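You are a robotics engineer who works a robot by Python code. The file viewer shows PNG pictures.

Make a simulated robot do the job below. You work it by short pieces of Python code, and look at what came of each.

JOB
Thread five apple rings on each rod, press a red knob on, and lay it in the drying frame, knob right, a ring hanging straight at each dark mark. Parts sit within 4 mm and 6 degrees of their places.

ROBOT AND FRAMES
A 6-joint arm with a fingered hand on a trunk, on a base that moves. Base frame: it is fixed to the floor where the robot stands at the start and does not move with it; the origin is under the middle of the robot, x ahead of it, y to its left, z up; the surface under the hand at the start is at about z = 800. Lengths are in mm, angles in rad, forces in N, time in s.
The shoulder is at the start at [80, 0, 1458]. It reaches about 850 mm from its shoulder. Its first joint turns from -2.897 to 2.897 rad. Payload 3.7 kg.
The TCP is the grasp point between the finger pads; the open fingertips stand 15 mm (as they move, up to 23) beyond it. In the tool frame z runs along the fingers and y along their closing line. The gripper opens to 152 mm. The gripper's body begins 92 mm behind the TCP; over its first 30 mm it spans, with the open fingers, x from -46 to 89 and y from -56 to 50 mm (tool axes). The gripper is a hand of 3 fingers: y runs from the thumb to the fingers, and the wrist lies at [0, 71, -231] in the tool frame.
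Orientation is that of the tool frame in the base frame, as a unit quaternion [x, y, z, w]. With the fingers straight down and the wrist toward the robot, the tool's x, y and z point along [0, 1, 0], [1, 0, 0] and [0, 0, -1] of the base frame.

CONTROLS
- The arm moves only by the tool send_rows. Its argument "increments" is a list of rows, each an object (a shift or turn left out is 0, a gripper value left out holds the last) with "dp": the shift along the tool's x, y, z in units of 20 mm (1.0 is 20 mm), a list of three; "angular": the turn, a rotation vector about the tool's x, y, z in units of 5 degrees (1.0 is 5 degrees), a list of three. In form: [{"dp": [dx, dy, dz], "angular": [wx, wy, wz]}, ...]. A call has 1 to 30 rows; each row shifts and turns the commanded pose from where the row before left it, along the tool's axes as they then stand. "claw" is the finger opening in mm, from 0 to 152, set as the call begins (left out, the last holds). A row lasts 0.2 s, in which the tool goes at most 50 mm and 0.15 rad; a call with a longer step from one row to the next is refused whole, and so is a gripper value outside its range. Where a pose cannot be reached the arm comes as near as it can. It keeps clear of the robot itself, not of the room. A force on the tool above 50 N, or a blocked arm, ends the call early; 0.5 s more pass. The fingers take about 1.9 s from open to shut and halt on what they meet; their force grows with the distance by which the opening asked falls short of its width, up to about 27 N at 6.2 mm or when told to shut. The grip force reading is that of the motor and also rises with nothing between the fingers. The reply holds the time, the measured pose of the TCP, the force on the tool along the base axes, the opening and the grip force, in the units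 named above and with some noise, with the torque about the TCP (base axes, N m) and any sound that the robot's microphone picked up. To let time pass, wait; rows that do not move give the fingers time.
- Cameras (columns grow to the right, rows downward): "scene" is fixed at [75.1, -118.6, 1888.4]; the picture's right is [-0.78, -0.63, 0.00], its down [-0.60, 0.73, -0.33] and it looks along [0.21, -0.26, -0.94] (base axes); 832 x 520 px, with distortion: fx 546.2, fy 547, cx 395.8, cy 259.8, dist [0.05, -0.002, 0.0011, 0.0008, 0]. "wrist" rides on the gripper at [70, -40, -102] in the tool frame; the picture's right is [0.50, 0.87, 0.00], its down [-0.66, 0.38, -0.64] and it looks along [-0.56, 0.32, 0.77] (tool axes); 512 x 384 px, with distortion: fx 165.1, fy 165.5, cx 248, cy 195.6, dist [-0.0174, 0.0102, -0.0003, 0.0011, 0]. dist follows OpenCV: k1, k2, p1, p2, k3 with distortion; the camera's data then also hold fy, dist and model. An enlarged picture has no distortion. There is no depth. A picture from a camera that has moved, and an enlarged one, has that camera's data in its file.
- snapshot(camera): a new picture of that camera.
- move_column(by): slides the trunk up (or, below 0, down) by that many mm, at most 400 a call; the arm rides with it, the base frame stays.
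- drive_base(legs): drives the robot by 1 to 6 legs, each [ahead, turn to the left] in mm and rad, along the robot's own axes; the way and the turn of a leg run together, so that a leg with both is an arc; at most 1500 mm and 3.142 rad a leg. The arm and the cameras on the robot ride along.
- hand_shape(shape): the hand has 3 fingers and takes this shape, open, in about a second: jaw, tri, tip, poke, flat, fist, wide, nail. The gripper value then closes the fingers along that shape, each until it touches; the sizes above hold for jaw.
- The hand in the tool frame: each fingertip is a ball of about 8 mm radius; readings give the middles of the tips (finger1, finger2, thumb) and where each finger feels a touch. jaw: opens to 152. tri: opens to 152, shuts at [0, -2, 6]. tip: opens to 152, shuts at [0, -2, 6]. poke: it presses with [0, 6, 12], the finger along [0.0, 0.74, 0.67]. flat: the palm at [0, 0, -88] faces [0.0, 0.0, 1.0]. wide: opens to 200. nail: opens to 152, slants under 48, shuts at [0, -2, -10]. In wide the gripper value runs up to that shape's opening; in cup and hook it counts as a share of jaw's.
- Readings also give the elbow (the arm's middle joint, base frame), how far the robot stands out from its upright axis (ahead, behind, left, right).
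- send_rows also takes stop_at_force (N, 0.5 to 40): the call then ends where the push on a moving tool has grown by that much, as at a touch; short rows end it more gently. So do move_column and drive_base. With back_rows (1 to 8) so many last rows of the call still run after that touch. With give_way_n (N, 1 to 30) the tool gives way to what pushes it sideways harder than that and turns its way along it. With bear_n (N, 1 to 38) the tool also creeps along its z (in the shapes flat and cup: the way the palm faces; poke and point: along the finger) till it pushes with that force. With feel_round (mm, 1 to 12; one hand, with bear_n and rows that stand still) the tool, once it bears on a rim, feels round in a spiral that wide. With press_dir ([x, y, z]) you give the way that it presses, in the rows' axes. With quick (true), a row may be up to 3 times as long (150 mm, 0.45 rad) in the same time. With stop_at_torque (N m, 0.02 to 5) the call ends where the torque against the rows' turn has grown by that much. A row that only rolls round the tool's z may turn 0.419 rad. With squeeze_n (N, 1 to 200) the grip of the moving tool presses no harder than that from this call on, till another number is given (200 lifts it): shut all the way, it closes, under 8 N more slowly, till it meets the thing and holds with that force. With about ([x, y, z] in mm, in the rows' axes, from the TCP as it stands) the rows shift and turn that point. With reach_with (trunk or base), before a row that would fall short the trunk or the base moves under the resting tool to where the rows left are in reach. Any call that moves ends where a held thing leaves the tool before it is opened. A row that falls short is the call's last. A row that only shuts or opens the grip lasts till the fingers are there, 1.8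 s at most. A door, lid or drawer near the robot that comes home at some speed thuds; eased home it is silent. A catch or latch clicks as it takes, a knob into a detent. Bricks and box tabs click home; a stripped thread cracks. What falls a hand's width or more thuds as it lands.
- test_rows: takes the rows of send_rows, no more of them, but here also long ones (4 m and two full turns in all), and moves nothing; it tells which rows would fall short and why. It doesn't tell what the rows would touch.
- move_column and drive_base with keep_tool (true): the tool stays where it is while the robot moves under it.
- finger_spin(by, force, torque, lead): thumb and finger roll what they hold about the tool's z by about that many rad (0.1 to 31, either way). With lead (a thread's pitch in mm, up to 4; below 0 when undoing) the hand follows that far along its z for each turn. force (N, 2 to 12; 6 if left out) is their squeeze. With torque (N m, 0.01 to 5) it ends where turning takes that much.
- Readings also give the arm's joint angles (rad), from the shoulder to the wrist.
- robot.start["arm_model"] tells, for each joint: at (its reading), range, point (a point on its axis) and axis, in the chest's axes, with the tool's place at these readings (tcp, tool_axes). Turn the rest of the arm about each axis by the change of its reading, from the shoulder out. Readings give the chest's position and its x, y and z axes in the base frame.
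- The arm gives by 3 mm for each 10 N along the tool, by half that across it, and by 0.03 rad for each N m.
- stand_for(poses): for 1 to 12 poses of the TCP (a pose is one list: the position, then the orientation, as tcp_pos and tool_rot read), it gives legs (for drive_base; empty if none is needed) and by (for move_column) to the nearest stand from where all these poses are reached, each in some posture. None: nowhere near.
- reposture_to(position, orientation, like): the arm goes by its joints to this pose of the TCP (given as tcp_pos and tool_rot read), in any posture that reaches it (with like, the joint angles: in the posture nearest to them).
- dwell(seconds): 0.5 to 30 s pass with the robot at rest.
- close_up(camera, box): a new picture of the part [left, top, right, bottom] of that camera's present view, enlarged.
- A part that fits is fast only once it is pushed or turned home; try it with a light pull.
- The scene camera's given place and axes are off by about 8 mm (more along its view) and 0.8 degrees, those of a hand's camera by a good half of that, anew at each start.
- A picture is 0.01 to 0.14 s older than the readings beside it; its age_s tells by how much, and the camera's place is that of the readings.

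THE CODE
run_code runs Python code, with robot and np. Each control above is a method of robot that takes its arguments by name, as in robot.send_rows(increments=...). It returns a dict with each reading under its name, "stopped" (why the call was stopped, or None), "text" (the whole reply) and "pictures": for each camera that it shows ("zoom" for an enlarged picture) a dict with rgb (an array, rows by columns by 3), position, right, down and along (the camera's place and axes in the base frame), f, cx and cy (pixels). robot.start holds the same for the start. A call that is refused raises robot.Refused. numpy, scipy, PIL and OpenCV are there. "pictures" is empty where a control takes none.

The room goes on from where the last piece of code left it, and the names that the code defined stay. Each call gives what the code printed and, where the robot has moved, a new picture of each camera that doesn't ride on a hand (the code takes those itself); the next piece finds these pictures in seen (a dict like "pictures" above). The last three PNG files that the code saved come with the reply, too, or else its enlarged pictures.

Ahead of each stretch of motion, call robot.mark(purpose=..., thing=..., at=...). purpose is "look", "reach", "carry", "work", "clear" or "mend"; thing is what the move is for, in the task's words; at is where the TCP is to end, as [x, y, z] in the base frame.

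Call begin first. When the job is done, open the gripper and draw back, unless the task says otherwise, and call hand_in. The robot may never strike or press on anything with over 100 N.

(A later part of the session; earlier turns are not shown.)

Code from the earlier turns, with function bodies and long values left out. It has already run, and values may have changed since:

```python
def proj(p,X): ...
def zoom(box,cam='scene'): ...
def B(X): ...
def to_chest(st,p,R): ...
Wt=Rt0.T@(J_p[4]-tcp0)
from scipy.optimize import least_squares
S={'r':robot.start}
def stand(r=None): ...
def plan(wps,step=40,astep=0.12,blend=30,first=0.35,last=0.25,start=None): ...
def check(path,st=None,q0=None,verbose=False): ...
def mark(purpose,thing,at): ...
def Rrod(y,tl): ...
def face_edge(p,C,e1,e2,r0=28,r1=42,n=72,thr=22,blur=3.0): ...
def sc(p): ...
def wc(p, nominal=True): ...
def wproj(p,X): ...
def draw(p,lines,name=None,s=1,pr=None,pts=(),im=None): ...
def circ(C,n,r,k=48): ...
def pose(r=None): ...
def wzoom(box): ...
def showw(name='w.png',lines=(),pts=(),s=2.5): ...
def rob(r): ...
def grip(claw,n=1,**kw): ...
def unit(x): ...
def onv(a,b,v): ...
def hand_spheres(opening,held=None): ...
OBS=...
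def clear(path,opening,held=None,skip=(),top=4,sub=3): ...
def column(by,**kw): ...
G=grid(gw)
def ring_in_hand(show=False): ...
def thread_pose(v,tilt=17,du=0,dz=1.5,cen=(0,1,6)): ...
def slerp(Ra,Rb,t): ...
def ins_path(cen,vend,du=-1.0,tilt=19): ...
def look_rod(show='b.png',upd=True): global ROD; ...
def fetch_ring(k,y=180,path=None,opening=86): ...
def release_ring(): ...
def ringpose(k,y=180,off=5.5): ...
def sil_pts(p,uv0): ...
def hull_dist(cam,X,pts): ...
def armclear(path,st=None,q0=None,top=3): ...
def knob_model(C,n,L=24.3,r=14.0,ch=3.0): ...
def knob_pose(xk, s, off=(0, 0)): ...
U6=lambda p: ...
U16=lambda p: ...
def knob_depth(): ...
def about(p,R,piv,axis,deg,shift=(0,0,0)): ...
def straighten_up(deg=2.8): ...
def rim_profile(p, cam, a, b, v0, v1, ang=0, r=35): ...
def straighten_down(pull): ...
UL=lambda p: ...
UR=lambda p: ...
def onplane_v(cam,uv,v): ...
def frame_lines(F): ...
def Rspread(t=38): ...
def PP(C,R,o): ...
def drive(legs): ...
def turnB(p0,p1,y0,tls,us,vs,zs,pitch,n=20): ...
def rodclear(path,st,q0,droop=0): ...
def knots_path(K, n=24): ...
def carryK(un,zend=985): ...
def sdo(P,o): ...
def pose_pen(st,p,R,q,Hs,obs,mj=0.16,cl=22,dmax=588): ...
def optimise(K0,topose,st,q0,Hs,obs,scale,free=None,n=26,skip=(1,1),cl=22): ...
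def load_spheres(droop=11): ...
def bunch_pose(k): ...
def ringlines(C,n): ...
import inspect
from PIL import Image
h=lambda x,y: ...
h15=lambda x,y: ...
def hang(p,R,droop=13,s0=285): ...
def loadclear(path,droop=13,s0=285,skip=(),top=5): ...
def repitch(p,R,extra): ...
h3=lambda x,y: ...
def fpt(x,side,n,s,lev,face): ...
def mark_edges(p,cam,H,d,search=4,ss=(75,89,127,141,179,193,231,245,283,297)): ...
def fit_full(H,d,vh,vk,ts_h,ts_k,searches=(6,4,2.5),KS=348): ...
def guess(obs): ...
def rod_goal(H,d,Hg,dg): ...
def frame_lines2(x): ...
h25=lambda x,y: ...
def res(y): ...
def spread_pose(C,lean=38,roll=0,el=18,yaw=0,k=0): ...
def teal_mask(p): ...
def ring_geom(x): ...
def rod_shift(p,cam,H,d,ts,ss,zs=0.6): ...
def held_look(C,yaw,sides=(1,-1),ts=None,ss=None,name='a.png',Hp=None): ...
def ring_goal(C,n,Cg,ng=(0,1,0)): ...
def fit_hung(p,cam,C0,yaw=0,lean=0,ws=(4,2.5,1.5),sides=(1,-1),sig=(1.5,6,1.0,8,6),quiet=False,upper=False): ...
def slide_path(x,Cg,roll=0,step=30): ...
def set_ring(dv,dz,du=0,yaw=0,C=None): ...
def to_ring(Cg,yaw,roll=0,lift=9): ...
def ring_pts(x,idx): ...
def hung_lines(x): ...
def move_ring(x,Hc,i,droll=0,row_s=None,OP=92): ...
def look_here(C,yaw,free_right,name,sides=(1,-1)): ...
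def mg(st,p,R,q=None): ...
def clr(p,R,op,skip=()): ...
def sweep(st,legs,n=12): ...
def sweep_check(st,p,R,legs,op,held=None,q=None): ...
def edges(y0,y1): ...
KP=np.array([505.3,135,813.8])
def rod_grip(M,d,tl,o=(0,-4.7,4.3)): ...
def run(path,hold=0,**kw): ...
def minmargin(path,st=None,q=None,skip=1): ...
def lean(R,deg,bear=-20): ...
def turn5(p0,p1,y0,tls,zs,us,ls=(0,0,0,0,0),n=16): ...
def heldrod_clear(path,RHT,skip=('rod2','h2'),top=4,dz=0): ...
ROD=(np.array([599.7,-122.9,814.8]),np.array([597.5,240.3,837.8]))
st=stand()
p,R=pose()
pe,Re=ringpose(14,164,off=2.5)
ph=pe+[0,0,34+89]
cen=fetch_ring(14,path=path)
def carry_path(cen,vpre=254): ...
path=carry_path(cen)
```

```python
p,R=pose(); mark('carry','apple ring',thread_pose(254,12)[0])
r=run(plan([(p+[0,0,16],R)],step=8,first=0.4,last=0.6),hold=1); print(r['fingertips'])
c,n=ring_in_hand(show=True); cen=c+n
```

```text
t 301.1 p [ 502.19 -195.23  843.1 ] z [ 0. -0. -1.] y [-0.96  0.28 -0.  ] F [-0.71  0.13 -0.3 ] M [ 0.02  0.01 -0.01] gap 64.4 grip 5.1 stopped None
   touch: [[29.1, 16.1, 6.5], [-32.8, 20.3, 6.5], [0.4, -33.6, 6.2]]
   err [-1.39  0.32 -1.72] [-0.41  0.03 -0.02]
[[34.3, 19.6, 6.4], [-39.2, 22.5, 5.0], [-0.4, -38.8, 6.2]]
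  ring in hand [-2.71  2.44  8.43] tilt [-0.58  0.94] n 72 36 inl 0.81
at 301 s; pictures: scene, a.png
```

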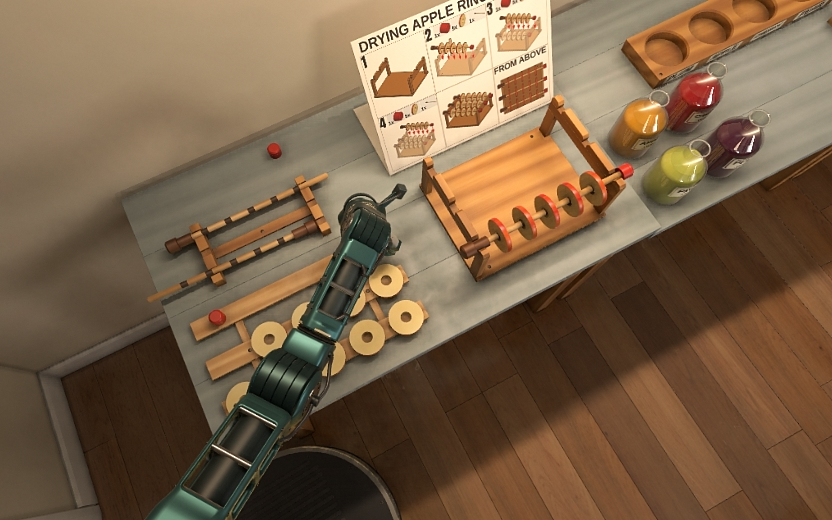

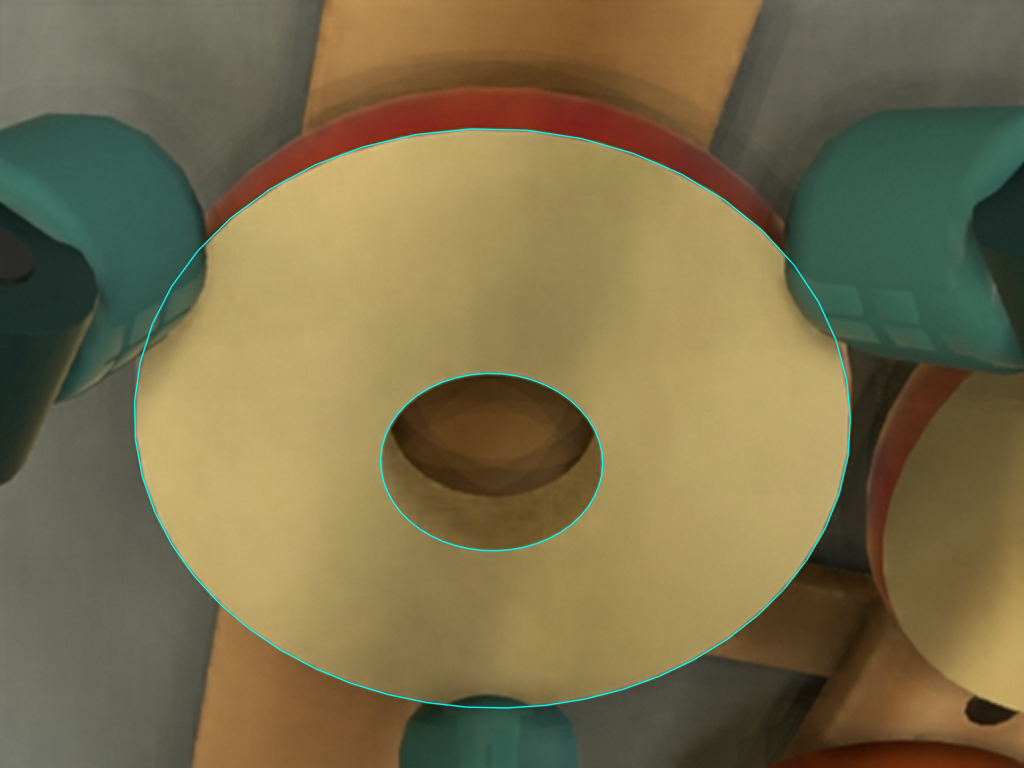

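```python
def gap_min(path,opening,held=None,skip=(),sub=3):
    Hs=hand_spheres(opening,held); best=(1e9,)
    for i in range(len(path)-1):
        for t in np.arange(sub+1)/sub:
            p=path[i][0]*(1-t)+path[i+1][0]*t; R=slerp(path[i][1],path[i+1][1],t); P=p+Hs[:,:3]@R.T
            for n,o in OBS.items():
                if n in skip: continue
                d=(sdo(P,o)-Hs[:,3]).min()
                if d<best[0]: best=(round(float(d),1),n,i)
    return best
def carry_path(cen,vpre=254):
    p0,R0=pose(); pe,Re=thread_pose(vpre,tilt=12,cen=cen,dz=0.3)
    w=[(np.r_[p0[:2],856.],R0)]
    if p0[1]<60: w.append((np.array([(min(p0[0],490)+480)/2,90,888]),slerp(R0,Re,0.2)))
    w+=[(np.array([488,220,890]),slerp(R0,Re,0.55)),(pe+[-16,26,16],slerp(R0,Re,0.95)),(pe,Re)]
    return plan(w,blend=30,step=42,astep=0.13)
def thread_ring(cen,vend,du=-1.0,tilt=19):
    path=carry_path(cen); mm=minmargin(path); gm=gap_min(path[1:-2],66,'ring'); print('  margin',round(mm,2),'gap',gm); assert mm>0.05 and gm[0]>4
    mark('carry','apple ring',path[-1][0])
    r=run(path); assert not r['stopped'] and all(t is not None for t in r['touch'])
    c,n=ring_in_hand(); c2=c+n
    if np.linalg.norm(c2-cen)<2.5: cen=(cen+c2)/2
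    else: raise RuntimeError('ring moved in hand')
    path=ins_path(cen,vend,du,tilt)
    mark('work','apple ring',path[-1][0])
    r=run(path,stop_at_force=4)
    Zs=zoom([110,250,250,340]); Image.fromarray(Zs['rgb']).save('a.png'); showw(s=2)
    return r
r=thread_ring(cen,187)
```

```text
margin 0.21 gap (15.4, 'work', 13)
t 305.4 p [600.92 263.61 841.33] z [ 0.   -0.98 -0.21] y [-0.86 -0.11  0.49] F [0.16 0.39 0.9 ] M [ 0.01 -0.02  0.  ] gap 64.1 grip 6.1 stopped None
   touch: [[29.2, 15.5, 6.0], [-32.9, 19.1, 6.7], [0.0, -32.4, 6.5]]
   err [-1.34  1.73 -1.92] [-0.04  0.2  -0.06]
  ring in hand [-2.74  1.88  8.92] tilt [-0.18  1.23] n 62 34 inl 0.81
t 308.9 p [600.1  195.73 840.49] z [ 0.   -0.95 -0.32] y [-0.87 -0.16  0.47] F [0.17 0.62 2.9 ] M [ 0.02  0.02 -0.02] gap 63.4 grip 6.3 stopped None
   touch: [[29.4, 17.3, 6.5], [-33.8, 19.2, 6.5], [-0.5, -32.1, 6.0]]
   err [-0.83 -0.07 -2.22] [-0.06 -0.16 -0.08]
at 309 s; pictures: scene, a.png, w.png
```

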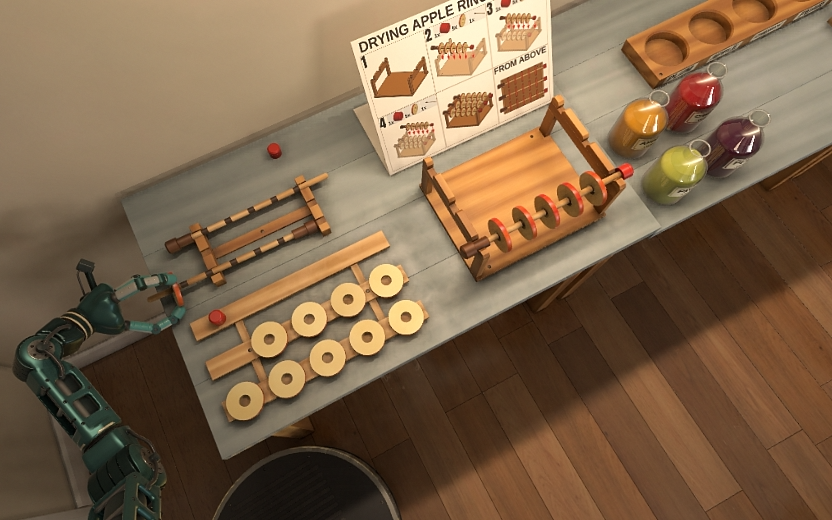

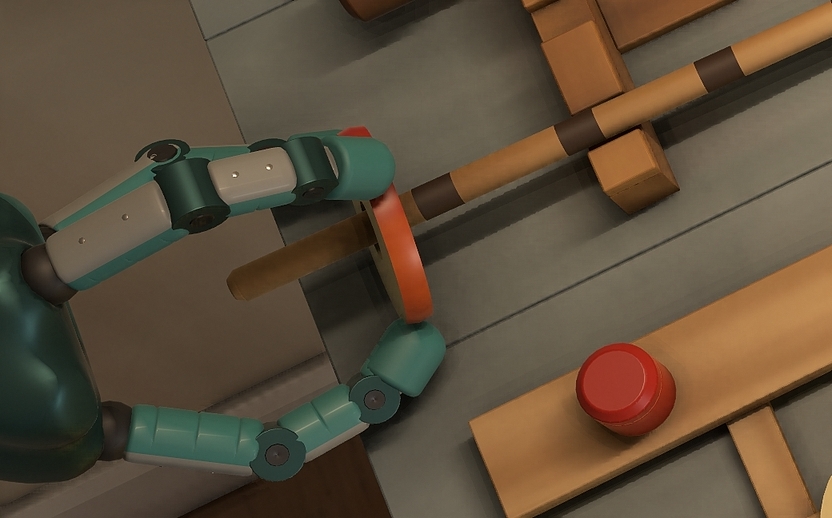

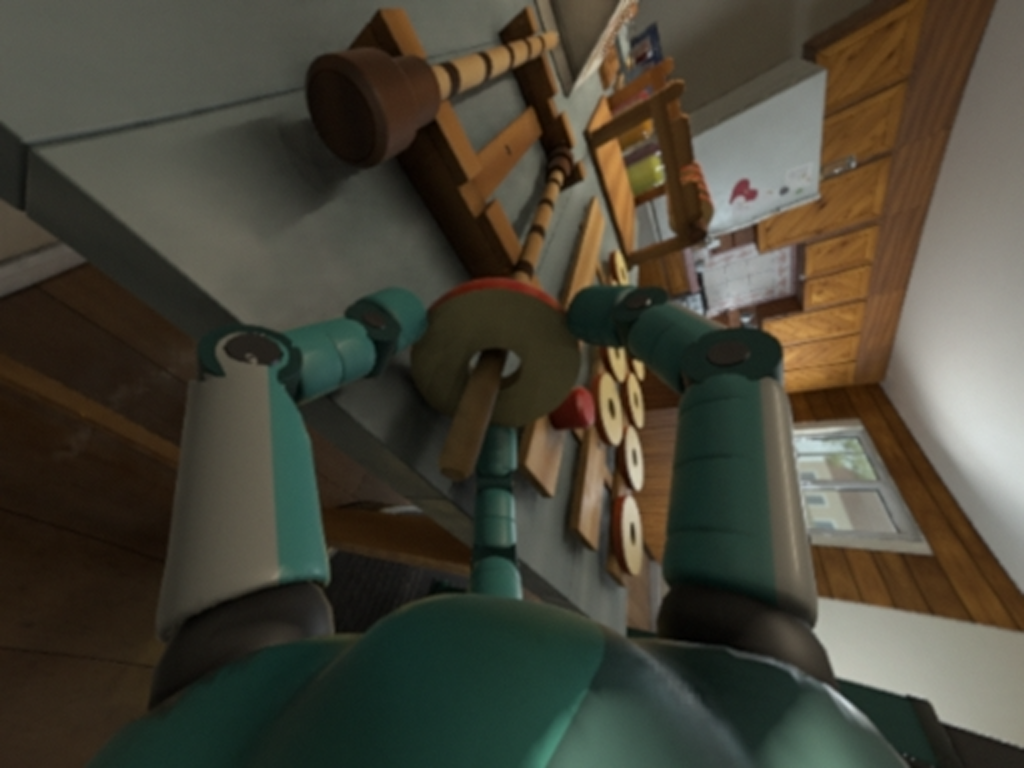

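```python
def back_path(k,y=180,dz=0):
    p0,R0=pose(); pe,Re=ringpose(k,y); pe=pe+[0,0,dz]
    w=[(p0+[-1,34,8],R0),(p0+[-25,52,62],slerp(R0,Re,0.2)),(np.array([476,210,896]),slerp(R0,Re,0.55))]
    if pe[1]<0: w.append((np.array([(min(pe[0],490)+476)/2,60,882+dz]),slerp(R0,Re,0.9)))
    w+=[(pe+[0,0,36],Re),(pe,Re)]
    return plan(w,blend=26,step=42,astep=0.13,last=0.15)
def next_ring(k):
    path=back_path(k); mm=minmargin(path); gm=gap_min(path[3:-2],86,skip=(f'ring{k}',)); ge=gap_min(path[-3:],86,skip=(f'ring{k}',)); print('  margin',round(mm,2),'gap',gm,ge)
    assert mm>0.05 and gm[0]>5 and ge[0]>1
    release_ring(); cen=fetch_ring(k,path=path); assert all(t is not None for t in S['r']['touch']); look_rod(); return cen
cen=next_ring(6)
```

```text
margin 0.11 gap (16.4, 'ring7', 9) (3.6, 'slat1', 1)
t 310.0 p [599.88 195.59 839.65] z [ 0.   -0.95 -0.32] y [-0.87 -0.16  0.47] F [0.22 0.75 0.2 ] M [-0.01 -0.   -0.02] gap 77.5 grip 0.0 stopped None
   mean force: [-0.02, -0.11, 0.94]
   tips [[41.8, 23.0, 6.9], [-42.5, 23.5, 5.8], [-0.5, -47.3, 6.6]]
t 313.5 p [413.52  61.66 825.04] z [ 0.  0. -1.] y [-1. -0. -0.] F [-0.12  0.28  0.4 ] M [ 0.03 -0.02 -0.01] gap 85.9 grip 0.1 stopped None
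   err [-0.44 -1.56 -1.6 ] [ 0.22 -0.19  0.06]
t 314.5 p [413.43  61.42 824.8 ] z [ 0.  0. -1.] y [-1. -0. -0.] F [0.09 0.04 0.  ] M [ 0.04 -0.01 -0.02] gap 65.2 grip 5.7 stopped None
   mean force: [0.01, 0.1, -0.2] | touch: [[30.4, 16.5, 5.9], [-31.4, 18.0, 5.7], [0.9, -33.9, 6.5]]
   tips [[35.0, 19.7, 6.0], [-36.1, 20.9, 6.7], [-0.1, -39.9, 5.6]]
  ring in hand [-0.12  0.9   3.47] tilt [-0.33  0.35] n 72 36 inl 0.88
  rod [ 599.44 -122.9   814.8 ] [598.02 240.3  837.8 ] shift [0.15 0.02] [156, 120] inl 0.95 marks [(-41.2, 13.9), (10.6, 14.0)]
at 315 s; pictures: scene, b.png
```

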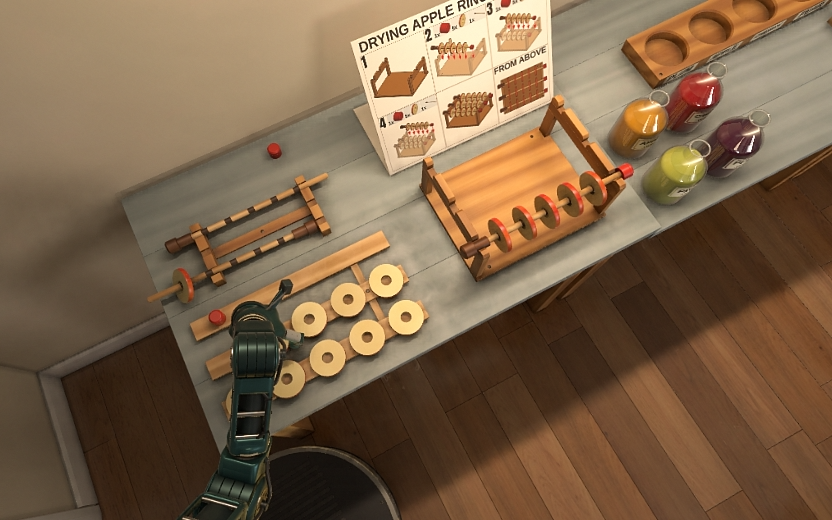

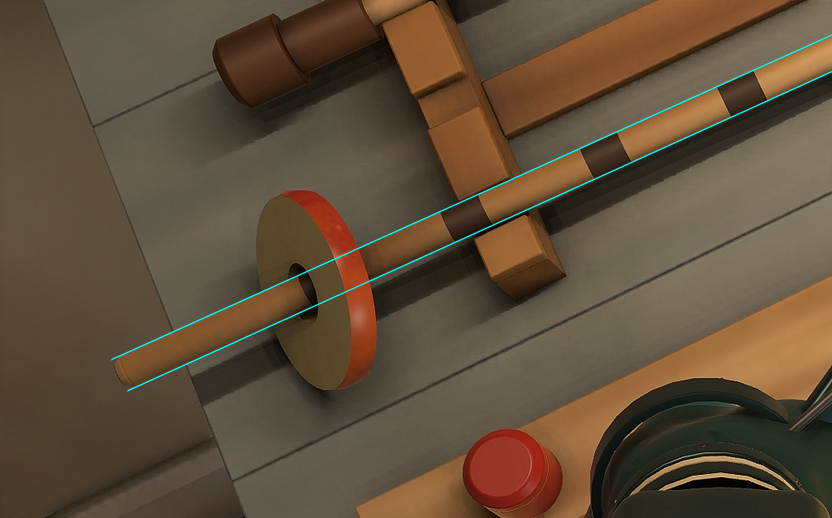

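```python
r=thread_ring(cen,189)
```

```text
margin 0.15 gap (10.3, 'slat1', 0)
t 317.9 p [598.61 257.84 838.66] z [ 0.01 -0.98 -0.21] y [-0.86 -0.11  0.5 ] F [ 0.26 -0.1   0.  ] M [ 0.03 -0.02  0.01] gap 65.2 grip 6.3 stopped None
   touch: [[30.5, 17.3, 6.4], [-29.1, 18.2, 5.8], [-0.5, -34.0, 6.2]]
   err [-0.54 -1.75 -2.54] [0.   0.51 0.18]
  ring in hand [-0.17  0.7   3.72] tilt [-0.4   0.34] n 68 32 inl 0.83
t 321.2 p [597.96 193.59 837.85] z [ 0.   -0.95 -0.32] y [-0.87 -0.16  0.47] F [ 0.   0.  -0.6] M [-0.01 -0.06  0.03] gap 65.2 grip 6.1 stopped None
   touch: [[30.1, 16.4, 6.4], [-29.1, 18.0, 6.2], [-0.1, -34.4, 5.7]]
   err [-0.04  0.44 -1.23] [-0.05 -0.13 -0.18]
at 321 s; pictures: scene, a.png, w.png
```

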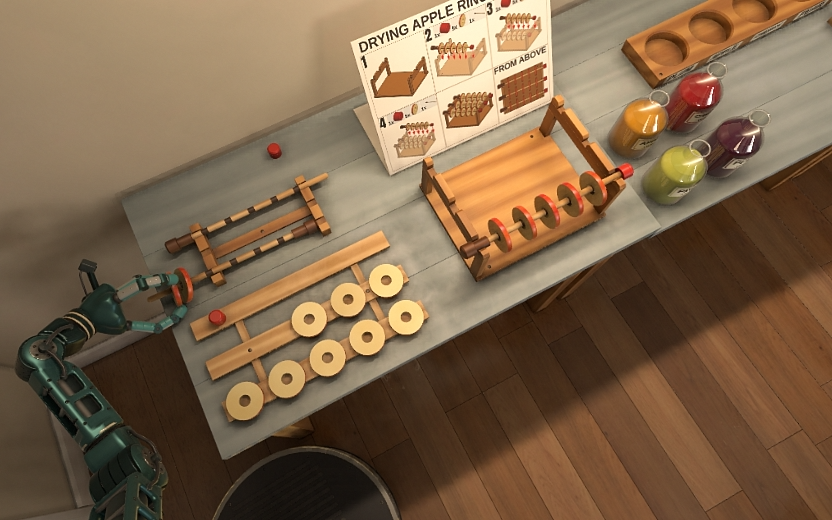

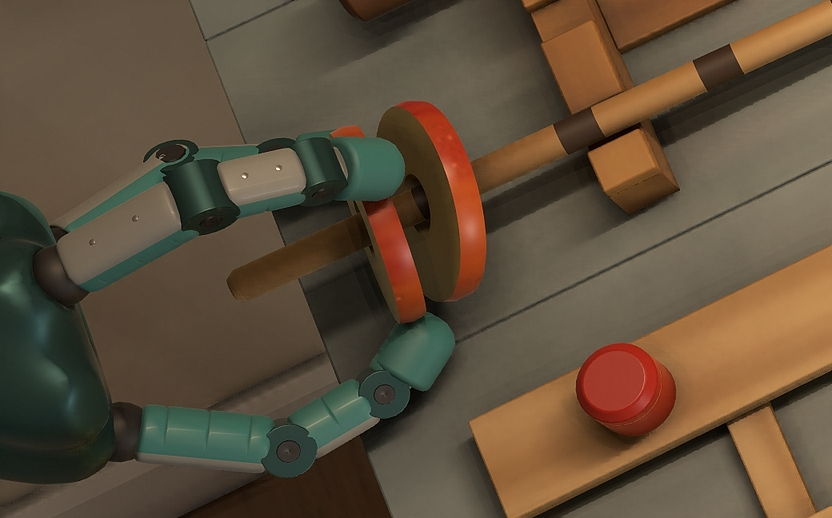

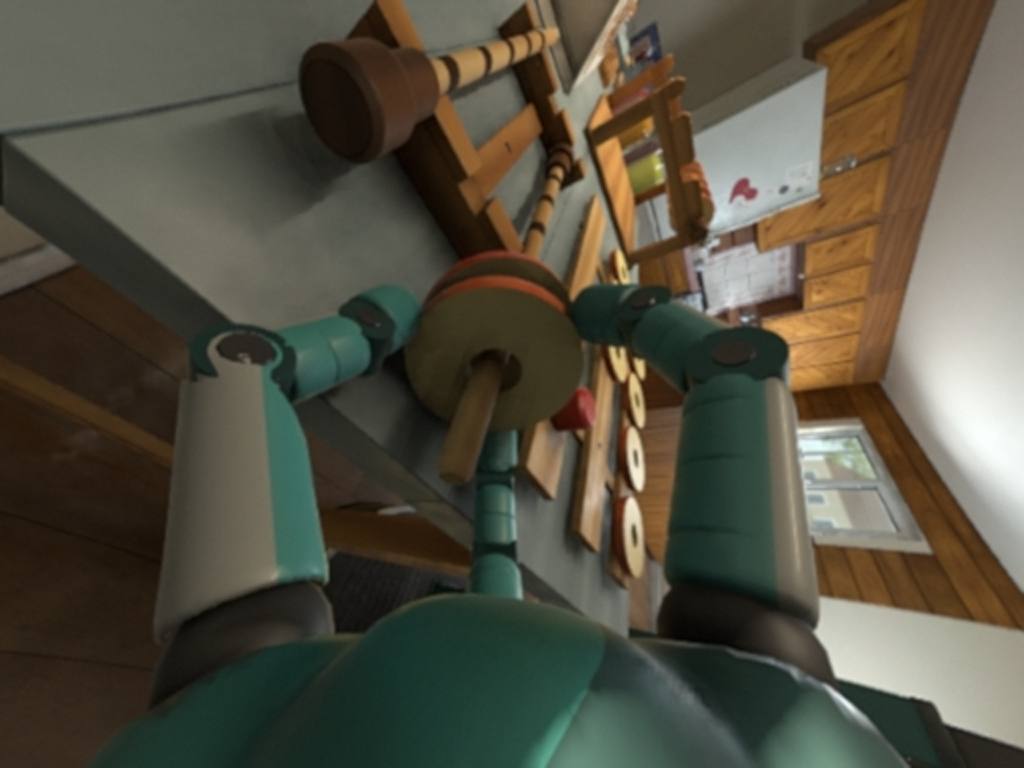

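```python
cen=next_ring(7)
r=thread_ring(cen,191)
```

```text
margin 0.1 gap (16.8, 'ring8', 10) (3.8, 'slat1', 1)
t 322.4 p [597.98 193.76 837.6 ] z [ 0.   -0.95 -0.32] y [-0.87 -0.16  0.47] F [ 0.13  0.71 -0.3 ] M [ 0.02 -0.02 -0.01] gap 75.8 grip 0.0 stopped None
   mean force: [0.09, 0.04, -0.27]
   tips [[40.0, 22.6, 5.8], [-39.4, 23.4, 6.2], [1.0, -45.7, 6.2]]
t 326.0 p [413.7  -23.94 824.67] z [ 0. -0. -1.] y [-1. -0. -0.] F [-0.66  0.26 -0.1 ] M [0. 0. 0.] gap 85.4 grip 0.0 stopped None
   err [ 0.9  -0.42 -2.66] [-0.04 -0.15  0.09]
t 326.9 p [413.58 -24.15 824.51] z [ 0. -0. -1.] y [-1. -0. -0.] F [-2.22  0.35  0.1 ] M [-0.05  0.03 -0.02] gap 65.9 grip 5.3 stopped None
   mean force: [-0.63, 0.33, 0.19] | touch: [[31.8, 17.1, 6.4], [-32.1, 16.7, 6.5], [0.4, -33.4, 5.5]]
   tips [[36.2, 20.4, 5.7], [-36.1, 21.7, 6.0], [-0.1, -39.8, 6.4]]
  ring in hand [0.42 1.   3.07] tilt [ 0.26 -0.12] n 72 36 inl 0.9
  rod [ 601.  -122.9  814.8] [597.98 240.3  837.8 ] shift [ 1.56 -0.04] [156, 115] inl 0.97 marks [(-41.3, 13.9), (10.6, 14.0)]
  margin 0.11 gap (10.8, 'slat1', 0)
t 330.3 p [598.06 258.67 839.14] z [ 0.01 -0.98 -0.21] y [-0.86 -0.11  0.49] F [-0.18 -0.84  0.1 ] M [-0.01 -0.    0.  ] gap 65.7 grip 6.2 stopped None
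   touch: [[30.9, 17.0, 6.2], [-29.8, 17.8, 5.8], [-0.3, -33.7, 6.0]]
   err [-1.2   1.42  0.48] [0.13 0.01 0.11]
  ring in hand [0.38 0.65 3.23] tilt [ 0.42 -0.14] n 60 33 inl 0.87
t 333.6 p [597.75 194.85 837.98] z [ 0.01 -0.95 -0.33] y [-0.86 -0.17  0.47] F [ 0.08  0.58 -0.4 ] M [0.01 0.01 0.02] gap 65.7 grip 5.5 stopped None
   touch: [[31.3, 17.0, 6.1], [-29.6, 18.3, 5.9], [-0.6, -33.8, 5.6]]
   err [-0.33 -0.92  0.48] [0.02 0.02 0.02]
at 334 s; pictures: scene, b.png, a.png, w.png
```

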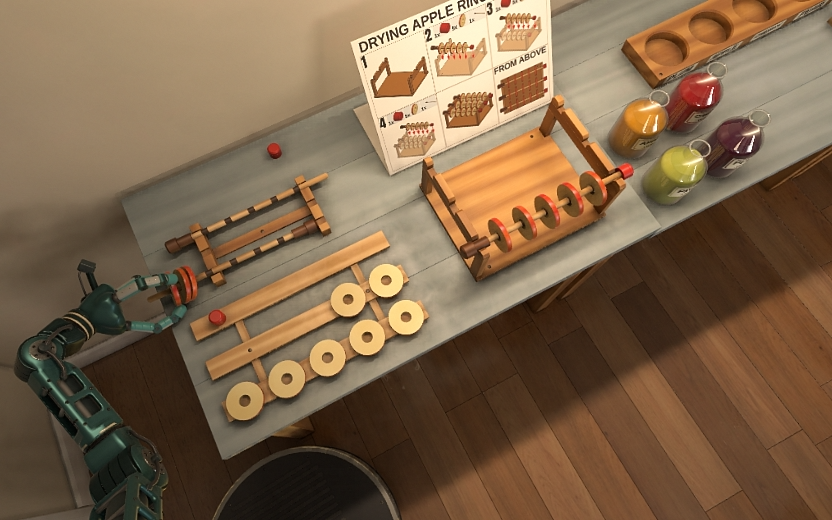

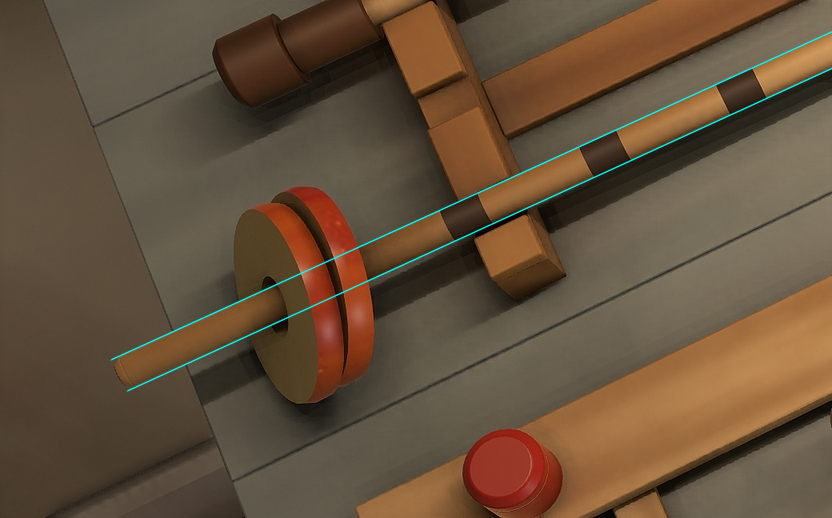

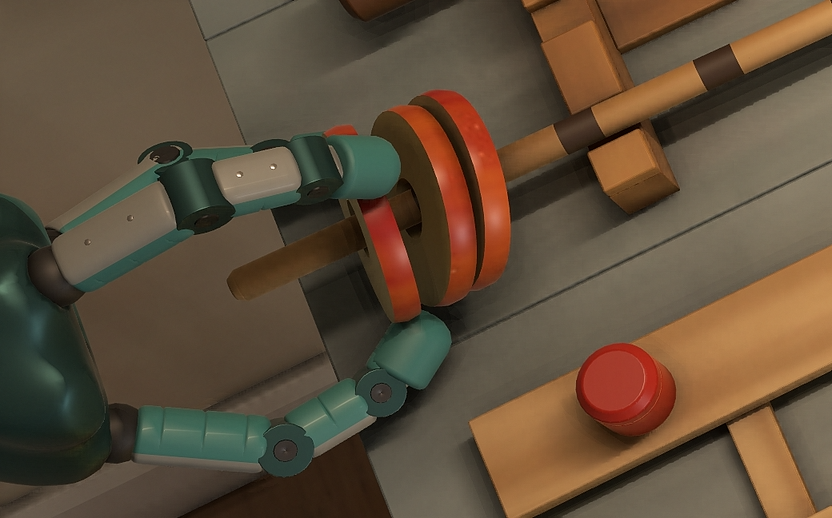

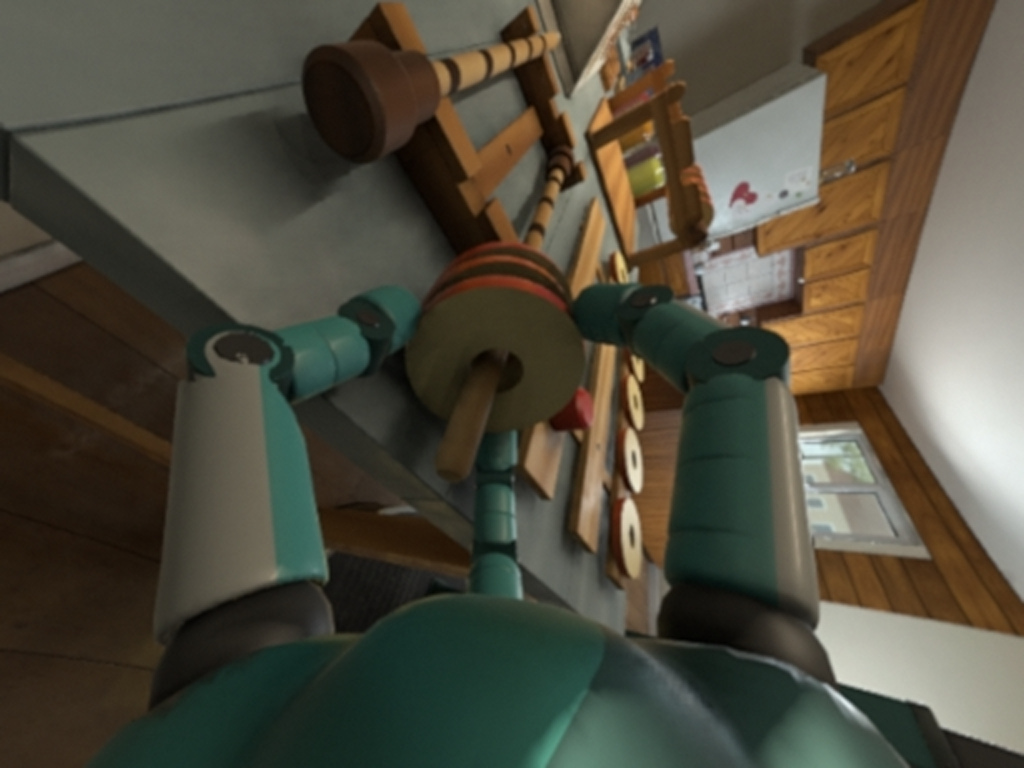

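```python
def next_ring(k):
    path=back_path(k,dz=1.3); mm=minmargin(path); gm=gap_min(path[3:-2],86,skip=(f'ring{k}',)); ge=gap_min(path[-3:],86,skip=(f'ring{k}',)); print('  margin',round(mm,2),'gap',gm,ge)
    assert mm>0.05 and gm[0]>5 and ge[0]>1
    release_ring(); cen=fetch_ring(k,path=path); assert all(t is not None for t in S['r']['touch']); look_rod(); return cen
cen=next_ring(8)
r=thread_ring(cen,195)
```

```text
margin 0.1 gap (17.9, 'ring9', 12) (4.7, 'slat1', 1)
t 334.8 p [597.65 194.61 838.1 ] z [ 0.01 -0.95 -0.33] y [-0.86 -0.17  0.47] F [ 0.5   0.11 -0.6 ] M [-0.01 -0.01  0.01] gap 75.9 grip 0.1 stopped None
   mean force: [-0.14, 0.06, -0.06]
   tips [[40.0, 22.9, 5.9], [-40.0, 22.9, 6.5], [-0.4, -45.5, 6.0]]
t 338.8 p [ 413.3  -110.37  827.17] z [ 0.  0. -1.] y [-1.  0. -0.] F [-0.01 -0.22 -0.2 ] M [0.03 0.   0.07] gap 85.2 grip 0.0 stopped None
   err [ 0.58 -1.64  0.76] [ 0.02 -0.15 -0.12]
t 339.7 p [ 413.4  -110.64  827.32] z [ 0. -0. -1.] y [-1.  0. -0.] F [-0.42 -0.29  0.4 ] M [-0.04  0.01  0.03] gap 65.7 grip 5.7 stopped None
   mean force: [-0.02, 0.04, -0.11] | touch: [[29.8, 16.6, 5.9], [-30.3, 17.0, 6.1], [0.4, -33.9, 5.4]]
   tips [[36.1, 21.4, 5.9], [-35.4, 20.9, 5.5], [-0.2, -40.4, 6.0]]
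  ring in hand [0.07 0.88 7.06] tilt [-0.75 -0.11] n 72 36 inl 0.86
  rod [ 600.75 -122.9   814.8 ] [598.13 240.3  837.8 ] shift [-0.24  0.14] [153, 116] inl 0.97 marks [(-41.3, 13.9), (10.6, 13.9)]
  margin 0.11 gap (13.4, 'slat1', 0)
t 343.6 p [598.34 262.43 839.86] z [ 0.01 -0.98 -0.21] y [-0.87 -0.11  0.49] F [ 0.49 -0.88  0.5 ] M [ 0.01 -0.01  0.01] gap 65.7 grip 6.2 stopped None
   touch: [[30.7, 17.3, 6.4], [-29.8, 18.4, 5.9], [-0.1, -34.1, 5.9]]
   err [-1.07  1.24 -0.84] [ 0.2  -0.08  0.04]
  ring in hand [0.27 0.9  7.3 ] tilt [-0.39  0.13] n 45 26 inl 0.84
t 346.5 p [598.17 203.43 839.62] z [ 0.01 -0.95 -0.32] y [-0.86 -0.17  0.47] F [ 0.12 -0.28 -0.1 ] M [ 0.01 -0.01 -0.03] gap 65.7 grip 6.1 stopped None
   touch: [[30.4, 17.0, 5.6], [-30.5, 18.3, 5.9], [0.2, -33.7, 6.2]]
   err [0.22 1.42 0.26] [-0.4   0.06 -0.03]
at 347 s; pictures: scene, b.png, a.png, w.png
```

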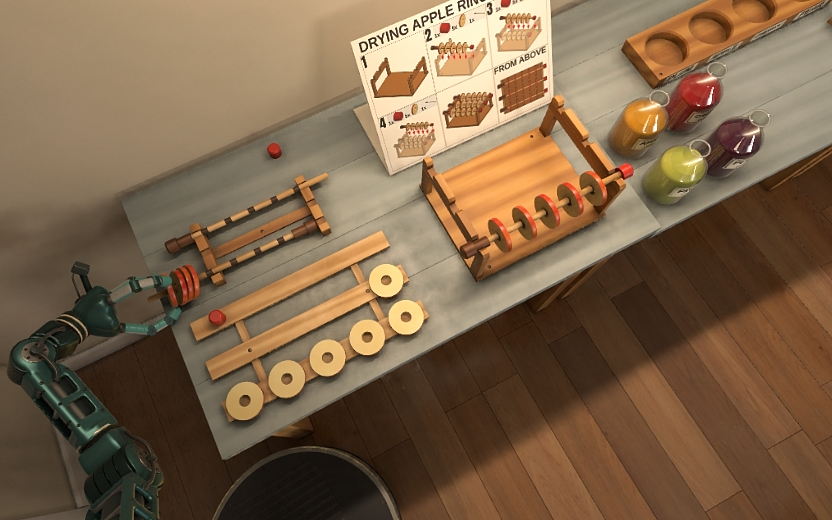

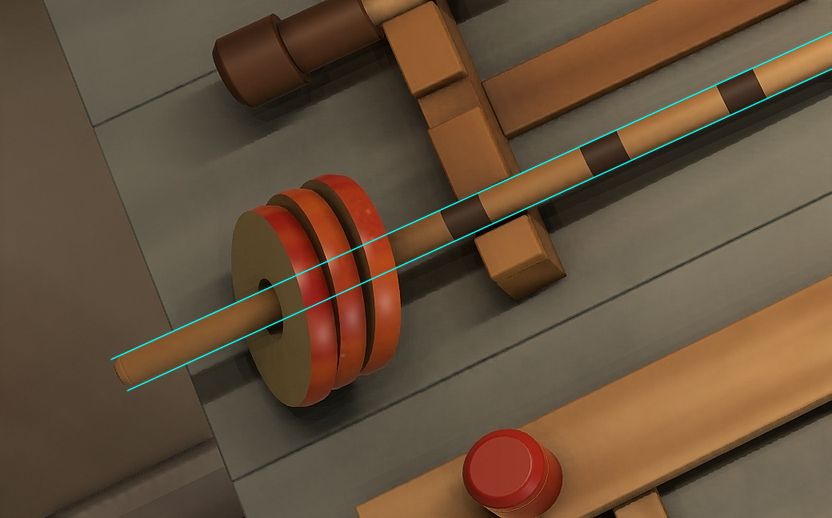

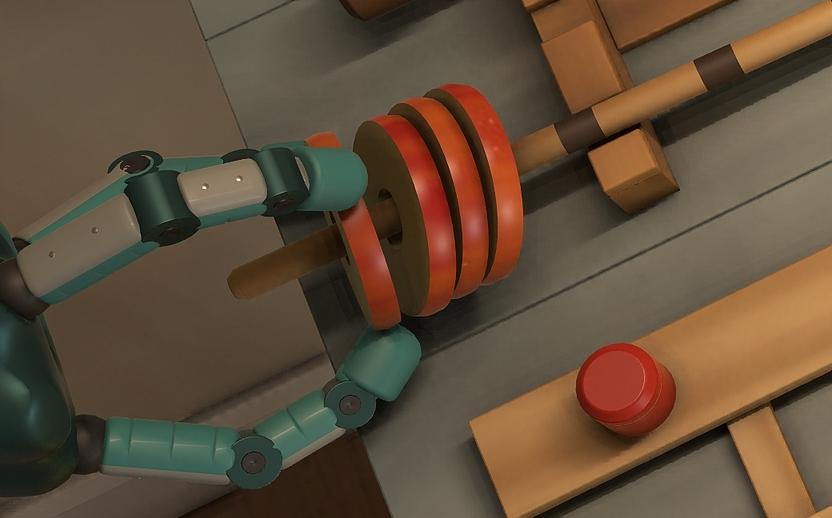

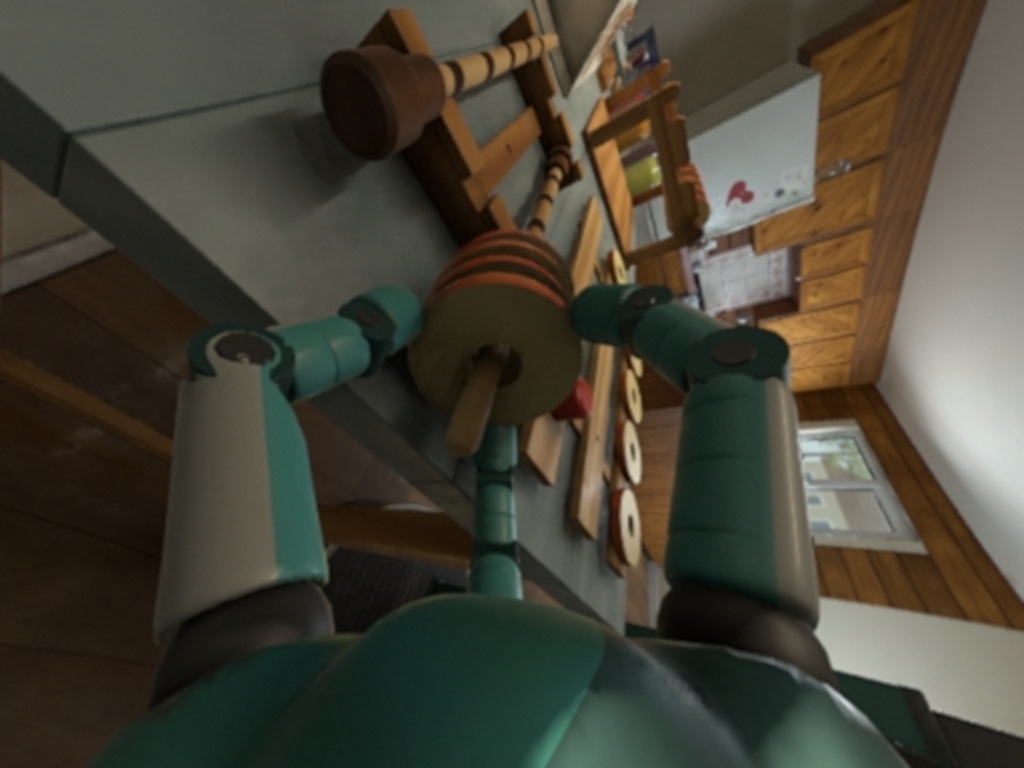

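```python
def next_ring(k):
    path=back_path(k,dz=0.6); mm=minmargin(path); gm=gap_min(path[3:-2],86,skip=(f'ring{k}',)); ge=gap_min(path[-3:],86,skip=(f'ring{k}',)); print('  margin',round(mm,2),'gap',gm,ge)
    assert mm>0.05 and gm[0]>5 and ge[0]>1
    release_ring(); cen=fetch_ring(k,path=path); assert all(t is not None for t in S['r']['touch']); look_rod(); return cen
cen=next_ring(9)
r=thread_ring(cen,197)
```

```text
margin 0.1 gap (22.5, 'work', 0) (4.6, 'slat1', 1)
t 347.7 p [598.11 203.65 839.61] z [ 0.01 -0.95 -0.32] y [-0.86 -0.16  0.48] F [-0.17  0.91  0.1 ] M [-0.    0.05 -0.04] gap 75.6 grip 0.1 stopped None
   mean force: [-0.15, -0.01, -0.07]
   tips [[39.9, 23.2, 6.7], [-40.2, 22.5, 6.5], [-0.4, -46.0, 5.8]]
t 352.2 p [ 412.44 -195.37  825.58] z [-0.01  0.01 -1.  ] y [-1.    0.    0.01] F [-0.07 -0.35 -0.2 ] M [ 0.01  0.03 -0.01] gap 85.5 grip 0.1 stopped None
   err [-1.05  1.22 -1.76] [ 0.38  0.32 -0.14]
t 353.3 p [ 412.24 -195.09  825.33] z [-0.01  0.01 -1.  ] y [-1.    0.    0.01] F [-0.22  0.01 -0.7 ] M [0.02 0.03 0.01] gap 66.0 grip 5.7 stopped None
   mean force: [0.11, 0.07, 0.12] | touch: [[30.1, 17.9, 6.6], [-30.0, 18.4, 6.3], [-0.2, -34.4, 5.6]]
   tips [[35.3, 21.3, 7.1], [-36.1, 21.6, 6.0], [-0.3, -40.2, 6.2]]
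  ring in hand [0.27 0.91 3.61] tilt [0.   0.14] n 72 36 inl 0.82
  rod [ 601.7 -122.9  814.8] [597.49 240.3  837.8 ] shift [ 0.94 -0.63] [158, 118] inl 0.96 marks [(-41.4, 13.9), (10.5, 14.0)]
  margin 0.1 gap (12.1, 'slat1', 0)
t 357.6 p [597.85 258.2  838.42] z [ 0.02 -0.98 -0.21] y [-0.87 -0.12  0.48] F [-0.41 -0.83 -0.3 ] M [-0.02  0.01 -0.03] gap 65.1 grip 6.3 stopped None
   touch: [[29.6, 16.8, 5.7], [-30.3, 16.8, 5.8], [-0.3, -35.7, 6.1]]
   err [-0.23 -1.32 -2.36] [-0.09 -0.36  0.23]
  ring in hand [0.15 0.58 3.92] tilt [-0.53  0.17] n 72 32 inl 0.78
t 360.7 p [597.2  202.   839.02] z [ 0.01 -0.95 -0.33] y [-0.86 -0.17  0.47] F [-0.08 -0.58  0.8 ] M [ 0.02  0.02 -0.03] gap 64.7 grip 5.8 stopped None
   touch: [[29.7, 16.5, 5.7], [-30.3, 17.7, 6.0], [0.2, -35.1, 6.2]]
   err [-0.78  0.88  1.25] [ 0.07 -0.01 -0.14]
at 361 s; pictures: scene, b.png, a.png, w.png
```

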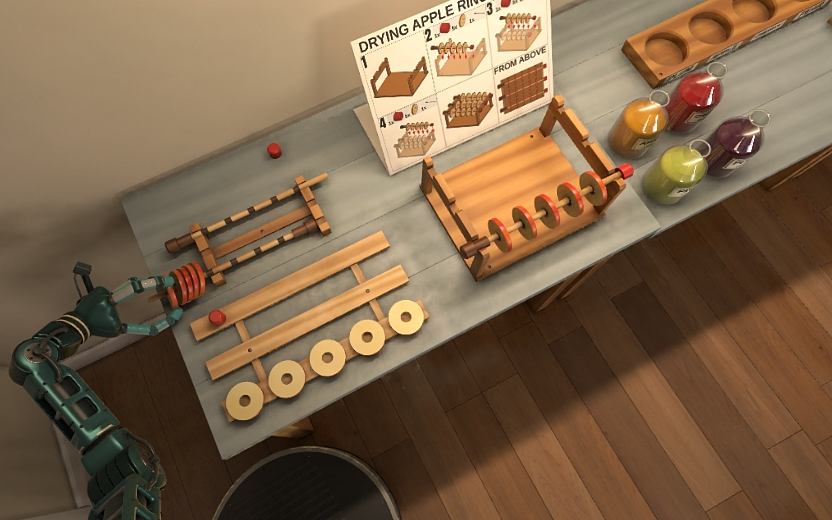

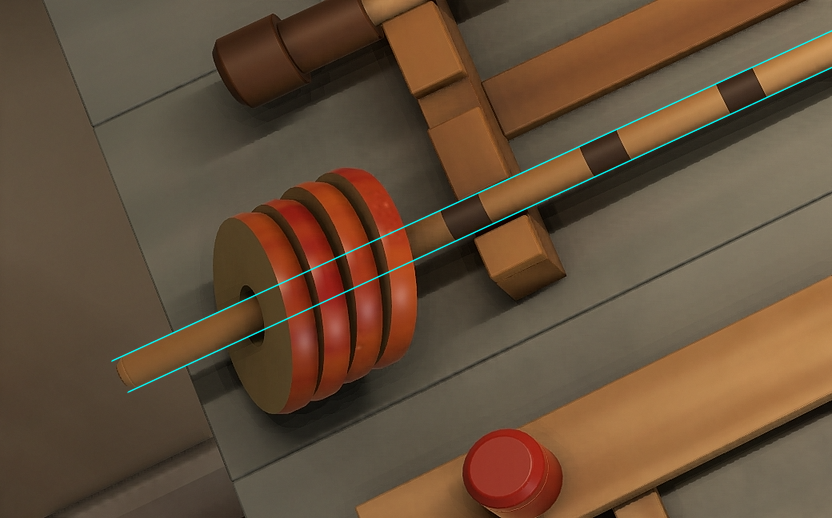

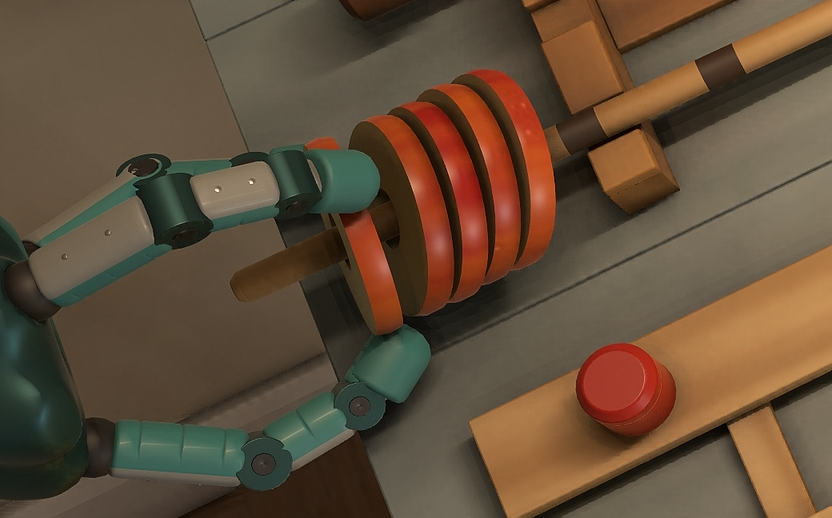

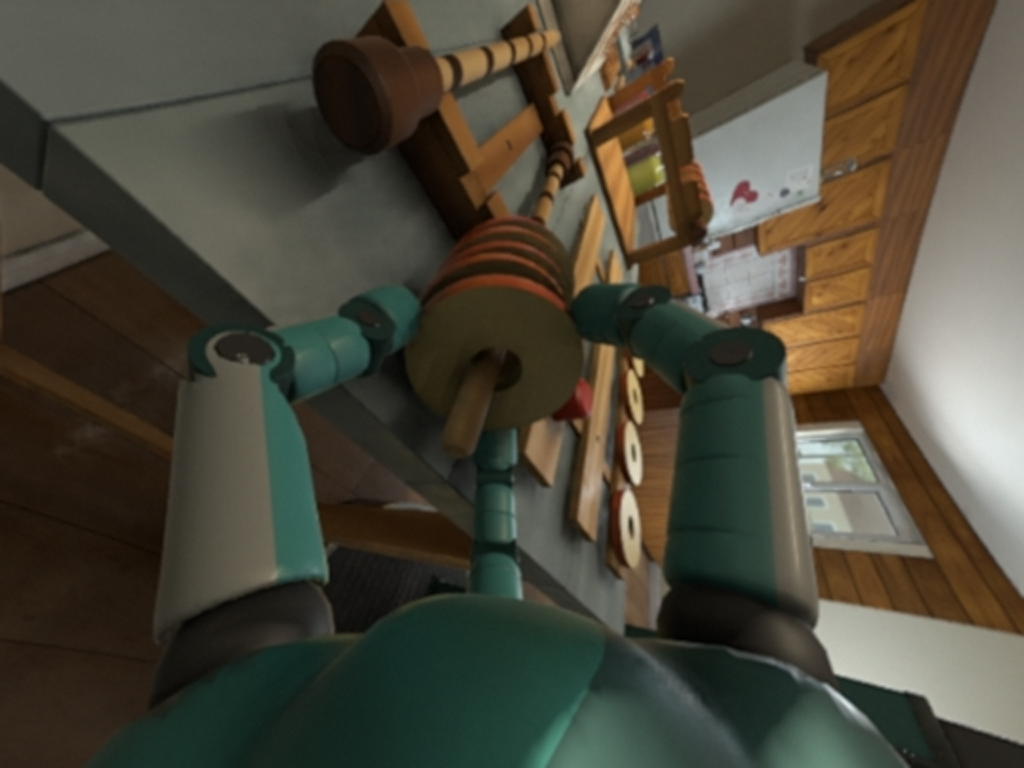

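```python
Zs=zoom([185,290,255,345]); c=sc(Zs); pts=sil_pts(Zs,proj(c,B([KP+[0,0,12]]))[0])
s=least_squares(lambda x:hull_dist(c,knob_model(np.array([x[0],x[1],813.8]),[0,0,1]),pts)+x[2],[KP[0],KP[1],0.5],loss='cauchy'); print(s.x); KP=np.array([s.x[0],s.x[1],813.8])
OBS['k3']=('c',KP,KP+[0,0,24.3],14)
dr=unit([0,np.cos(np.radians(33)),-np.sin(np.radians(33))])
for i,v_ in enumerate((144,156,168,180,193)):
    C=onv(*ROD,v_); OBS[f'w{i}']=('c',C-dr*4.5,C+dr*4.5,35)
st=stand(); xk0=np.array([0,1.0,8.4,0,0])
print('press',[mg(st,*knob_pose(xk0,s_)) for s_ in (45,20,9,-18)],clr(*knob_pose(xk0,-17),26,('work',)))
for tl in (0,6):
  for y in (185,195,205,215):
    R_=Rrod(y,-tl); p_=KP+[0,0,14.5]-R_@[0,0,6]; print(tl,y,mg(st,p_,R_),mg(st,p_+[0,0,36],R_),clr(p_,R_,42,('k3','slat2')),clr(p_,R_,42,('k3',)))
```

```text
[506.02 135.56   0.81]
press [-0.04, 0.07, 0.11, 0.17] (12, 'w4')
0 185 0.23 0.19 (6, 'w0') (5, 'slat2')
0 195 0.3 0.19 (5, 'w0') (5, 'slat2')
0 205 0.24 0.14 (7, 'w1') (5, 'slat2')
0 215 0.18 0.09 (11, 'w1') (5, 'slat2')
6 185 0.25 0.21 (9, 'w0') (3, 'slat2')
6 195 0.37 0.27 (9, 'w0') (3, 'slat2')
6 205 0.31 0.21 (12, 'w1') (3, 'slat2')
6 215 0.23 0.14 (15, 'w1') (3, 'slat2')
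at 361 s; pictures: 582_zoom.png
```

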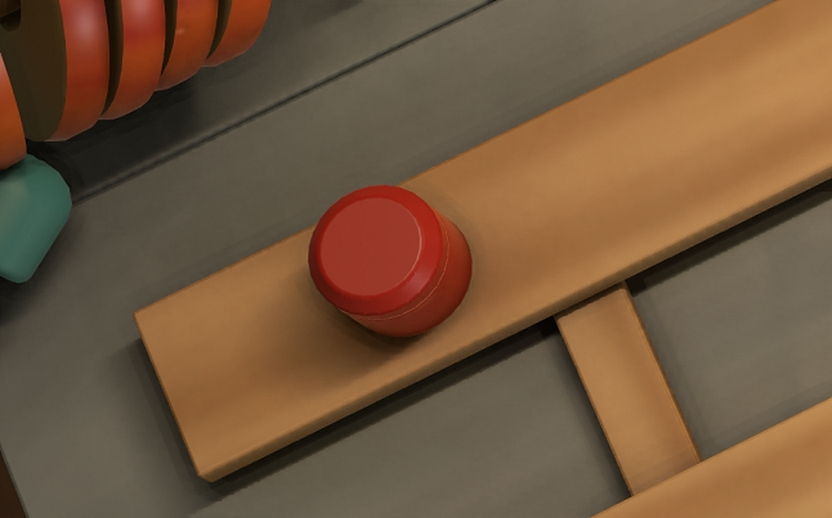

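```python
Rk=Rrod(196,-10); pk=KP+[0,0,15.5]-Rk@[0,0,6]; ph=pk-Rk[:,2]*36
p0,R0=pose()
w=[(p0+[-1,34,8],R0),(p0+[-25,52,62],slerp(R0,Rk,0.2)),(np.array([490,210,892]),slerp(R0,Rk,0.6)),(ph,Rk)]
path=plan(w,blend=26,step=42,astep=0.13,last=0.25); check(path); print(gap_min(path[3:],77),gap_min(path[5:],42),clr(pk,Rk,42,('k3',)))
assert minmargin(path)>0.05
release_ring()
mark('reach','red knob',pk); r=run(path[:6]); r=run(plan(w[2:],blend=26,step=42,astep=0.13,first=0.6,last=0.25),claw=42.,hold=1)
c=wproj(S['w'],[KP+[0,0,12]])[0]; z_=wzoom([c[0]-55,c[1]-41,c[0]+55,c[1]+41]); cam=wc(z_); pts=sil_pts(z_,proj(cam,B([KP+[0,0,12]]))[0])
s=least_squares(lambda x:hull_dist(cam,knob_model(np.array([x[0],x[1],813.8]),[0,0,1]),pts)+x[2],[KP[0],KP[1],0.5],loss='cauchy'); print(s.x); KW=np.array([s.x[0],s.x[1],813.8])
draw(z_,[circ(KW,[0,0,1],14),circ(KW+[0,0,21.3],[0,0,1],14)],'a.png',1.5); look_rod()
```

```text
rows 14 margin 0.19 at (9, [7, 18, 128, -1, -104, 147]) elbow z 908 min elbow bend 1.23 max dq 0.20 end q [ 34.  20. 119.  34. -98. 151.]
(19.2, 'work', 0) (20.7, 'k3', 8) (3, 'slat2')
t 361.8 p [597.04 202.13 839.24] z [ 0.01 -0.95 -0.33] y [-0.86 -0.17  0.47] F [ 0.73  0.32 -0.1 ] M [-0.02 -0.01  0.  ] gap 76.6 grip 0.0 stopped None
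   mean force: [0.13, -0.08, -0.15]
   tips [[40.6, 23.6, 6.8], [-40.4, 22.6, 6.4], [0.5, -47.4, 6.3]]
t 363.4 p [551.67 242.54 898.77] z [ 0.01 -0.75 -0.66] y [-0.9  -0.29  0.31] F [0.37 0.92 0.8 ] M [ 0.    0.02 -0.01] gap 77.0 grip 0.1 stopped None
   err [ 1.16 -0.73  0.15] [-0.05  0.5  -0.04]
t 365.7 p [499.14 133.8  870.32] z [ 0.17  0.05 -0.98] y [-0.95 -0.27 -0.18] F [-0.39 -0.6   0.5 ] M [-0.02  0.    0.01] gap 41.2 grip 0.0 stopped None
   err [ 0.38  0.71 -0.97] [ 0.03 -0.34  0.  ]
[505.2  135.05   1.37]
  rod [ 604.72 -122.9   814.8 ] [594.85 240.3  837.8 ] shift [ 3.03 -2.64] [163, 123] inl 0.96 marks [(-41.7, 14.0), (10.3, 14.0)]
at 366 s; pictures: scene, a.png, b.png
```

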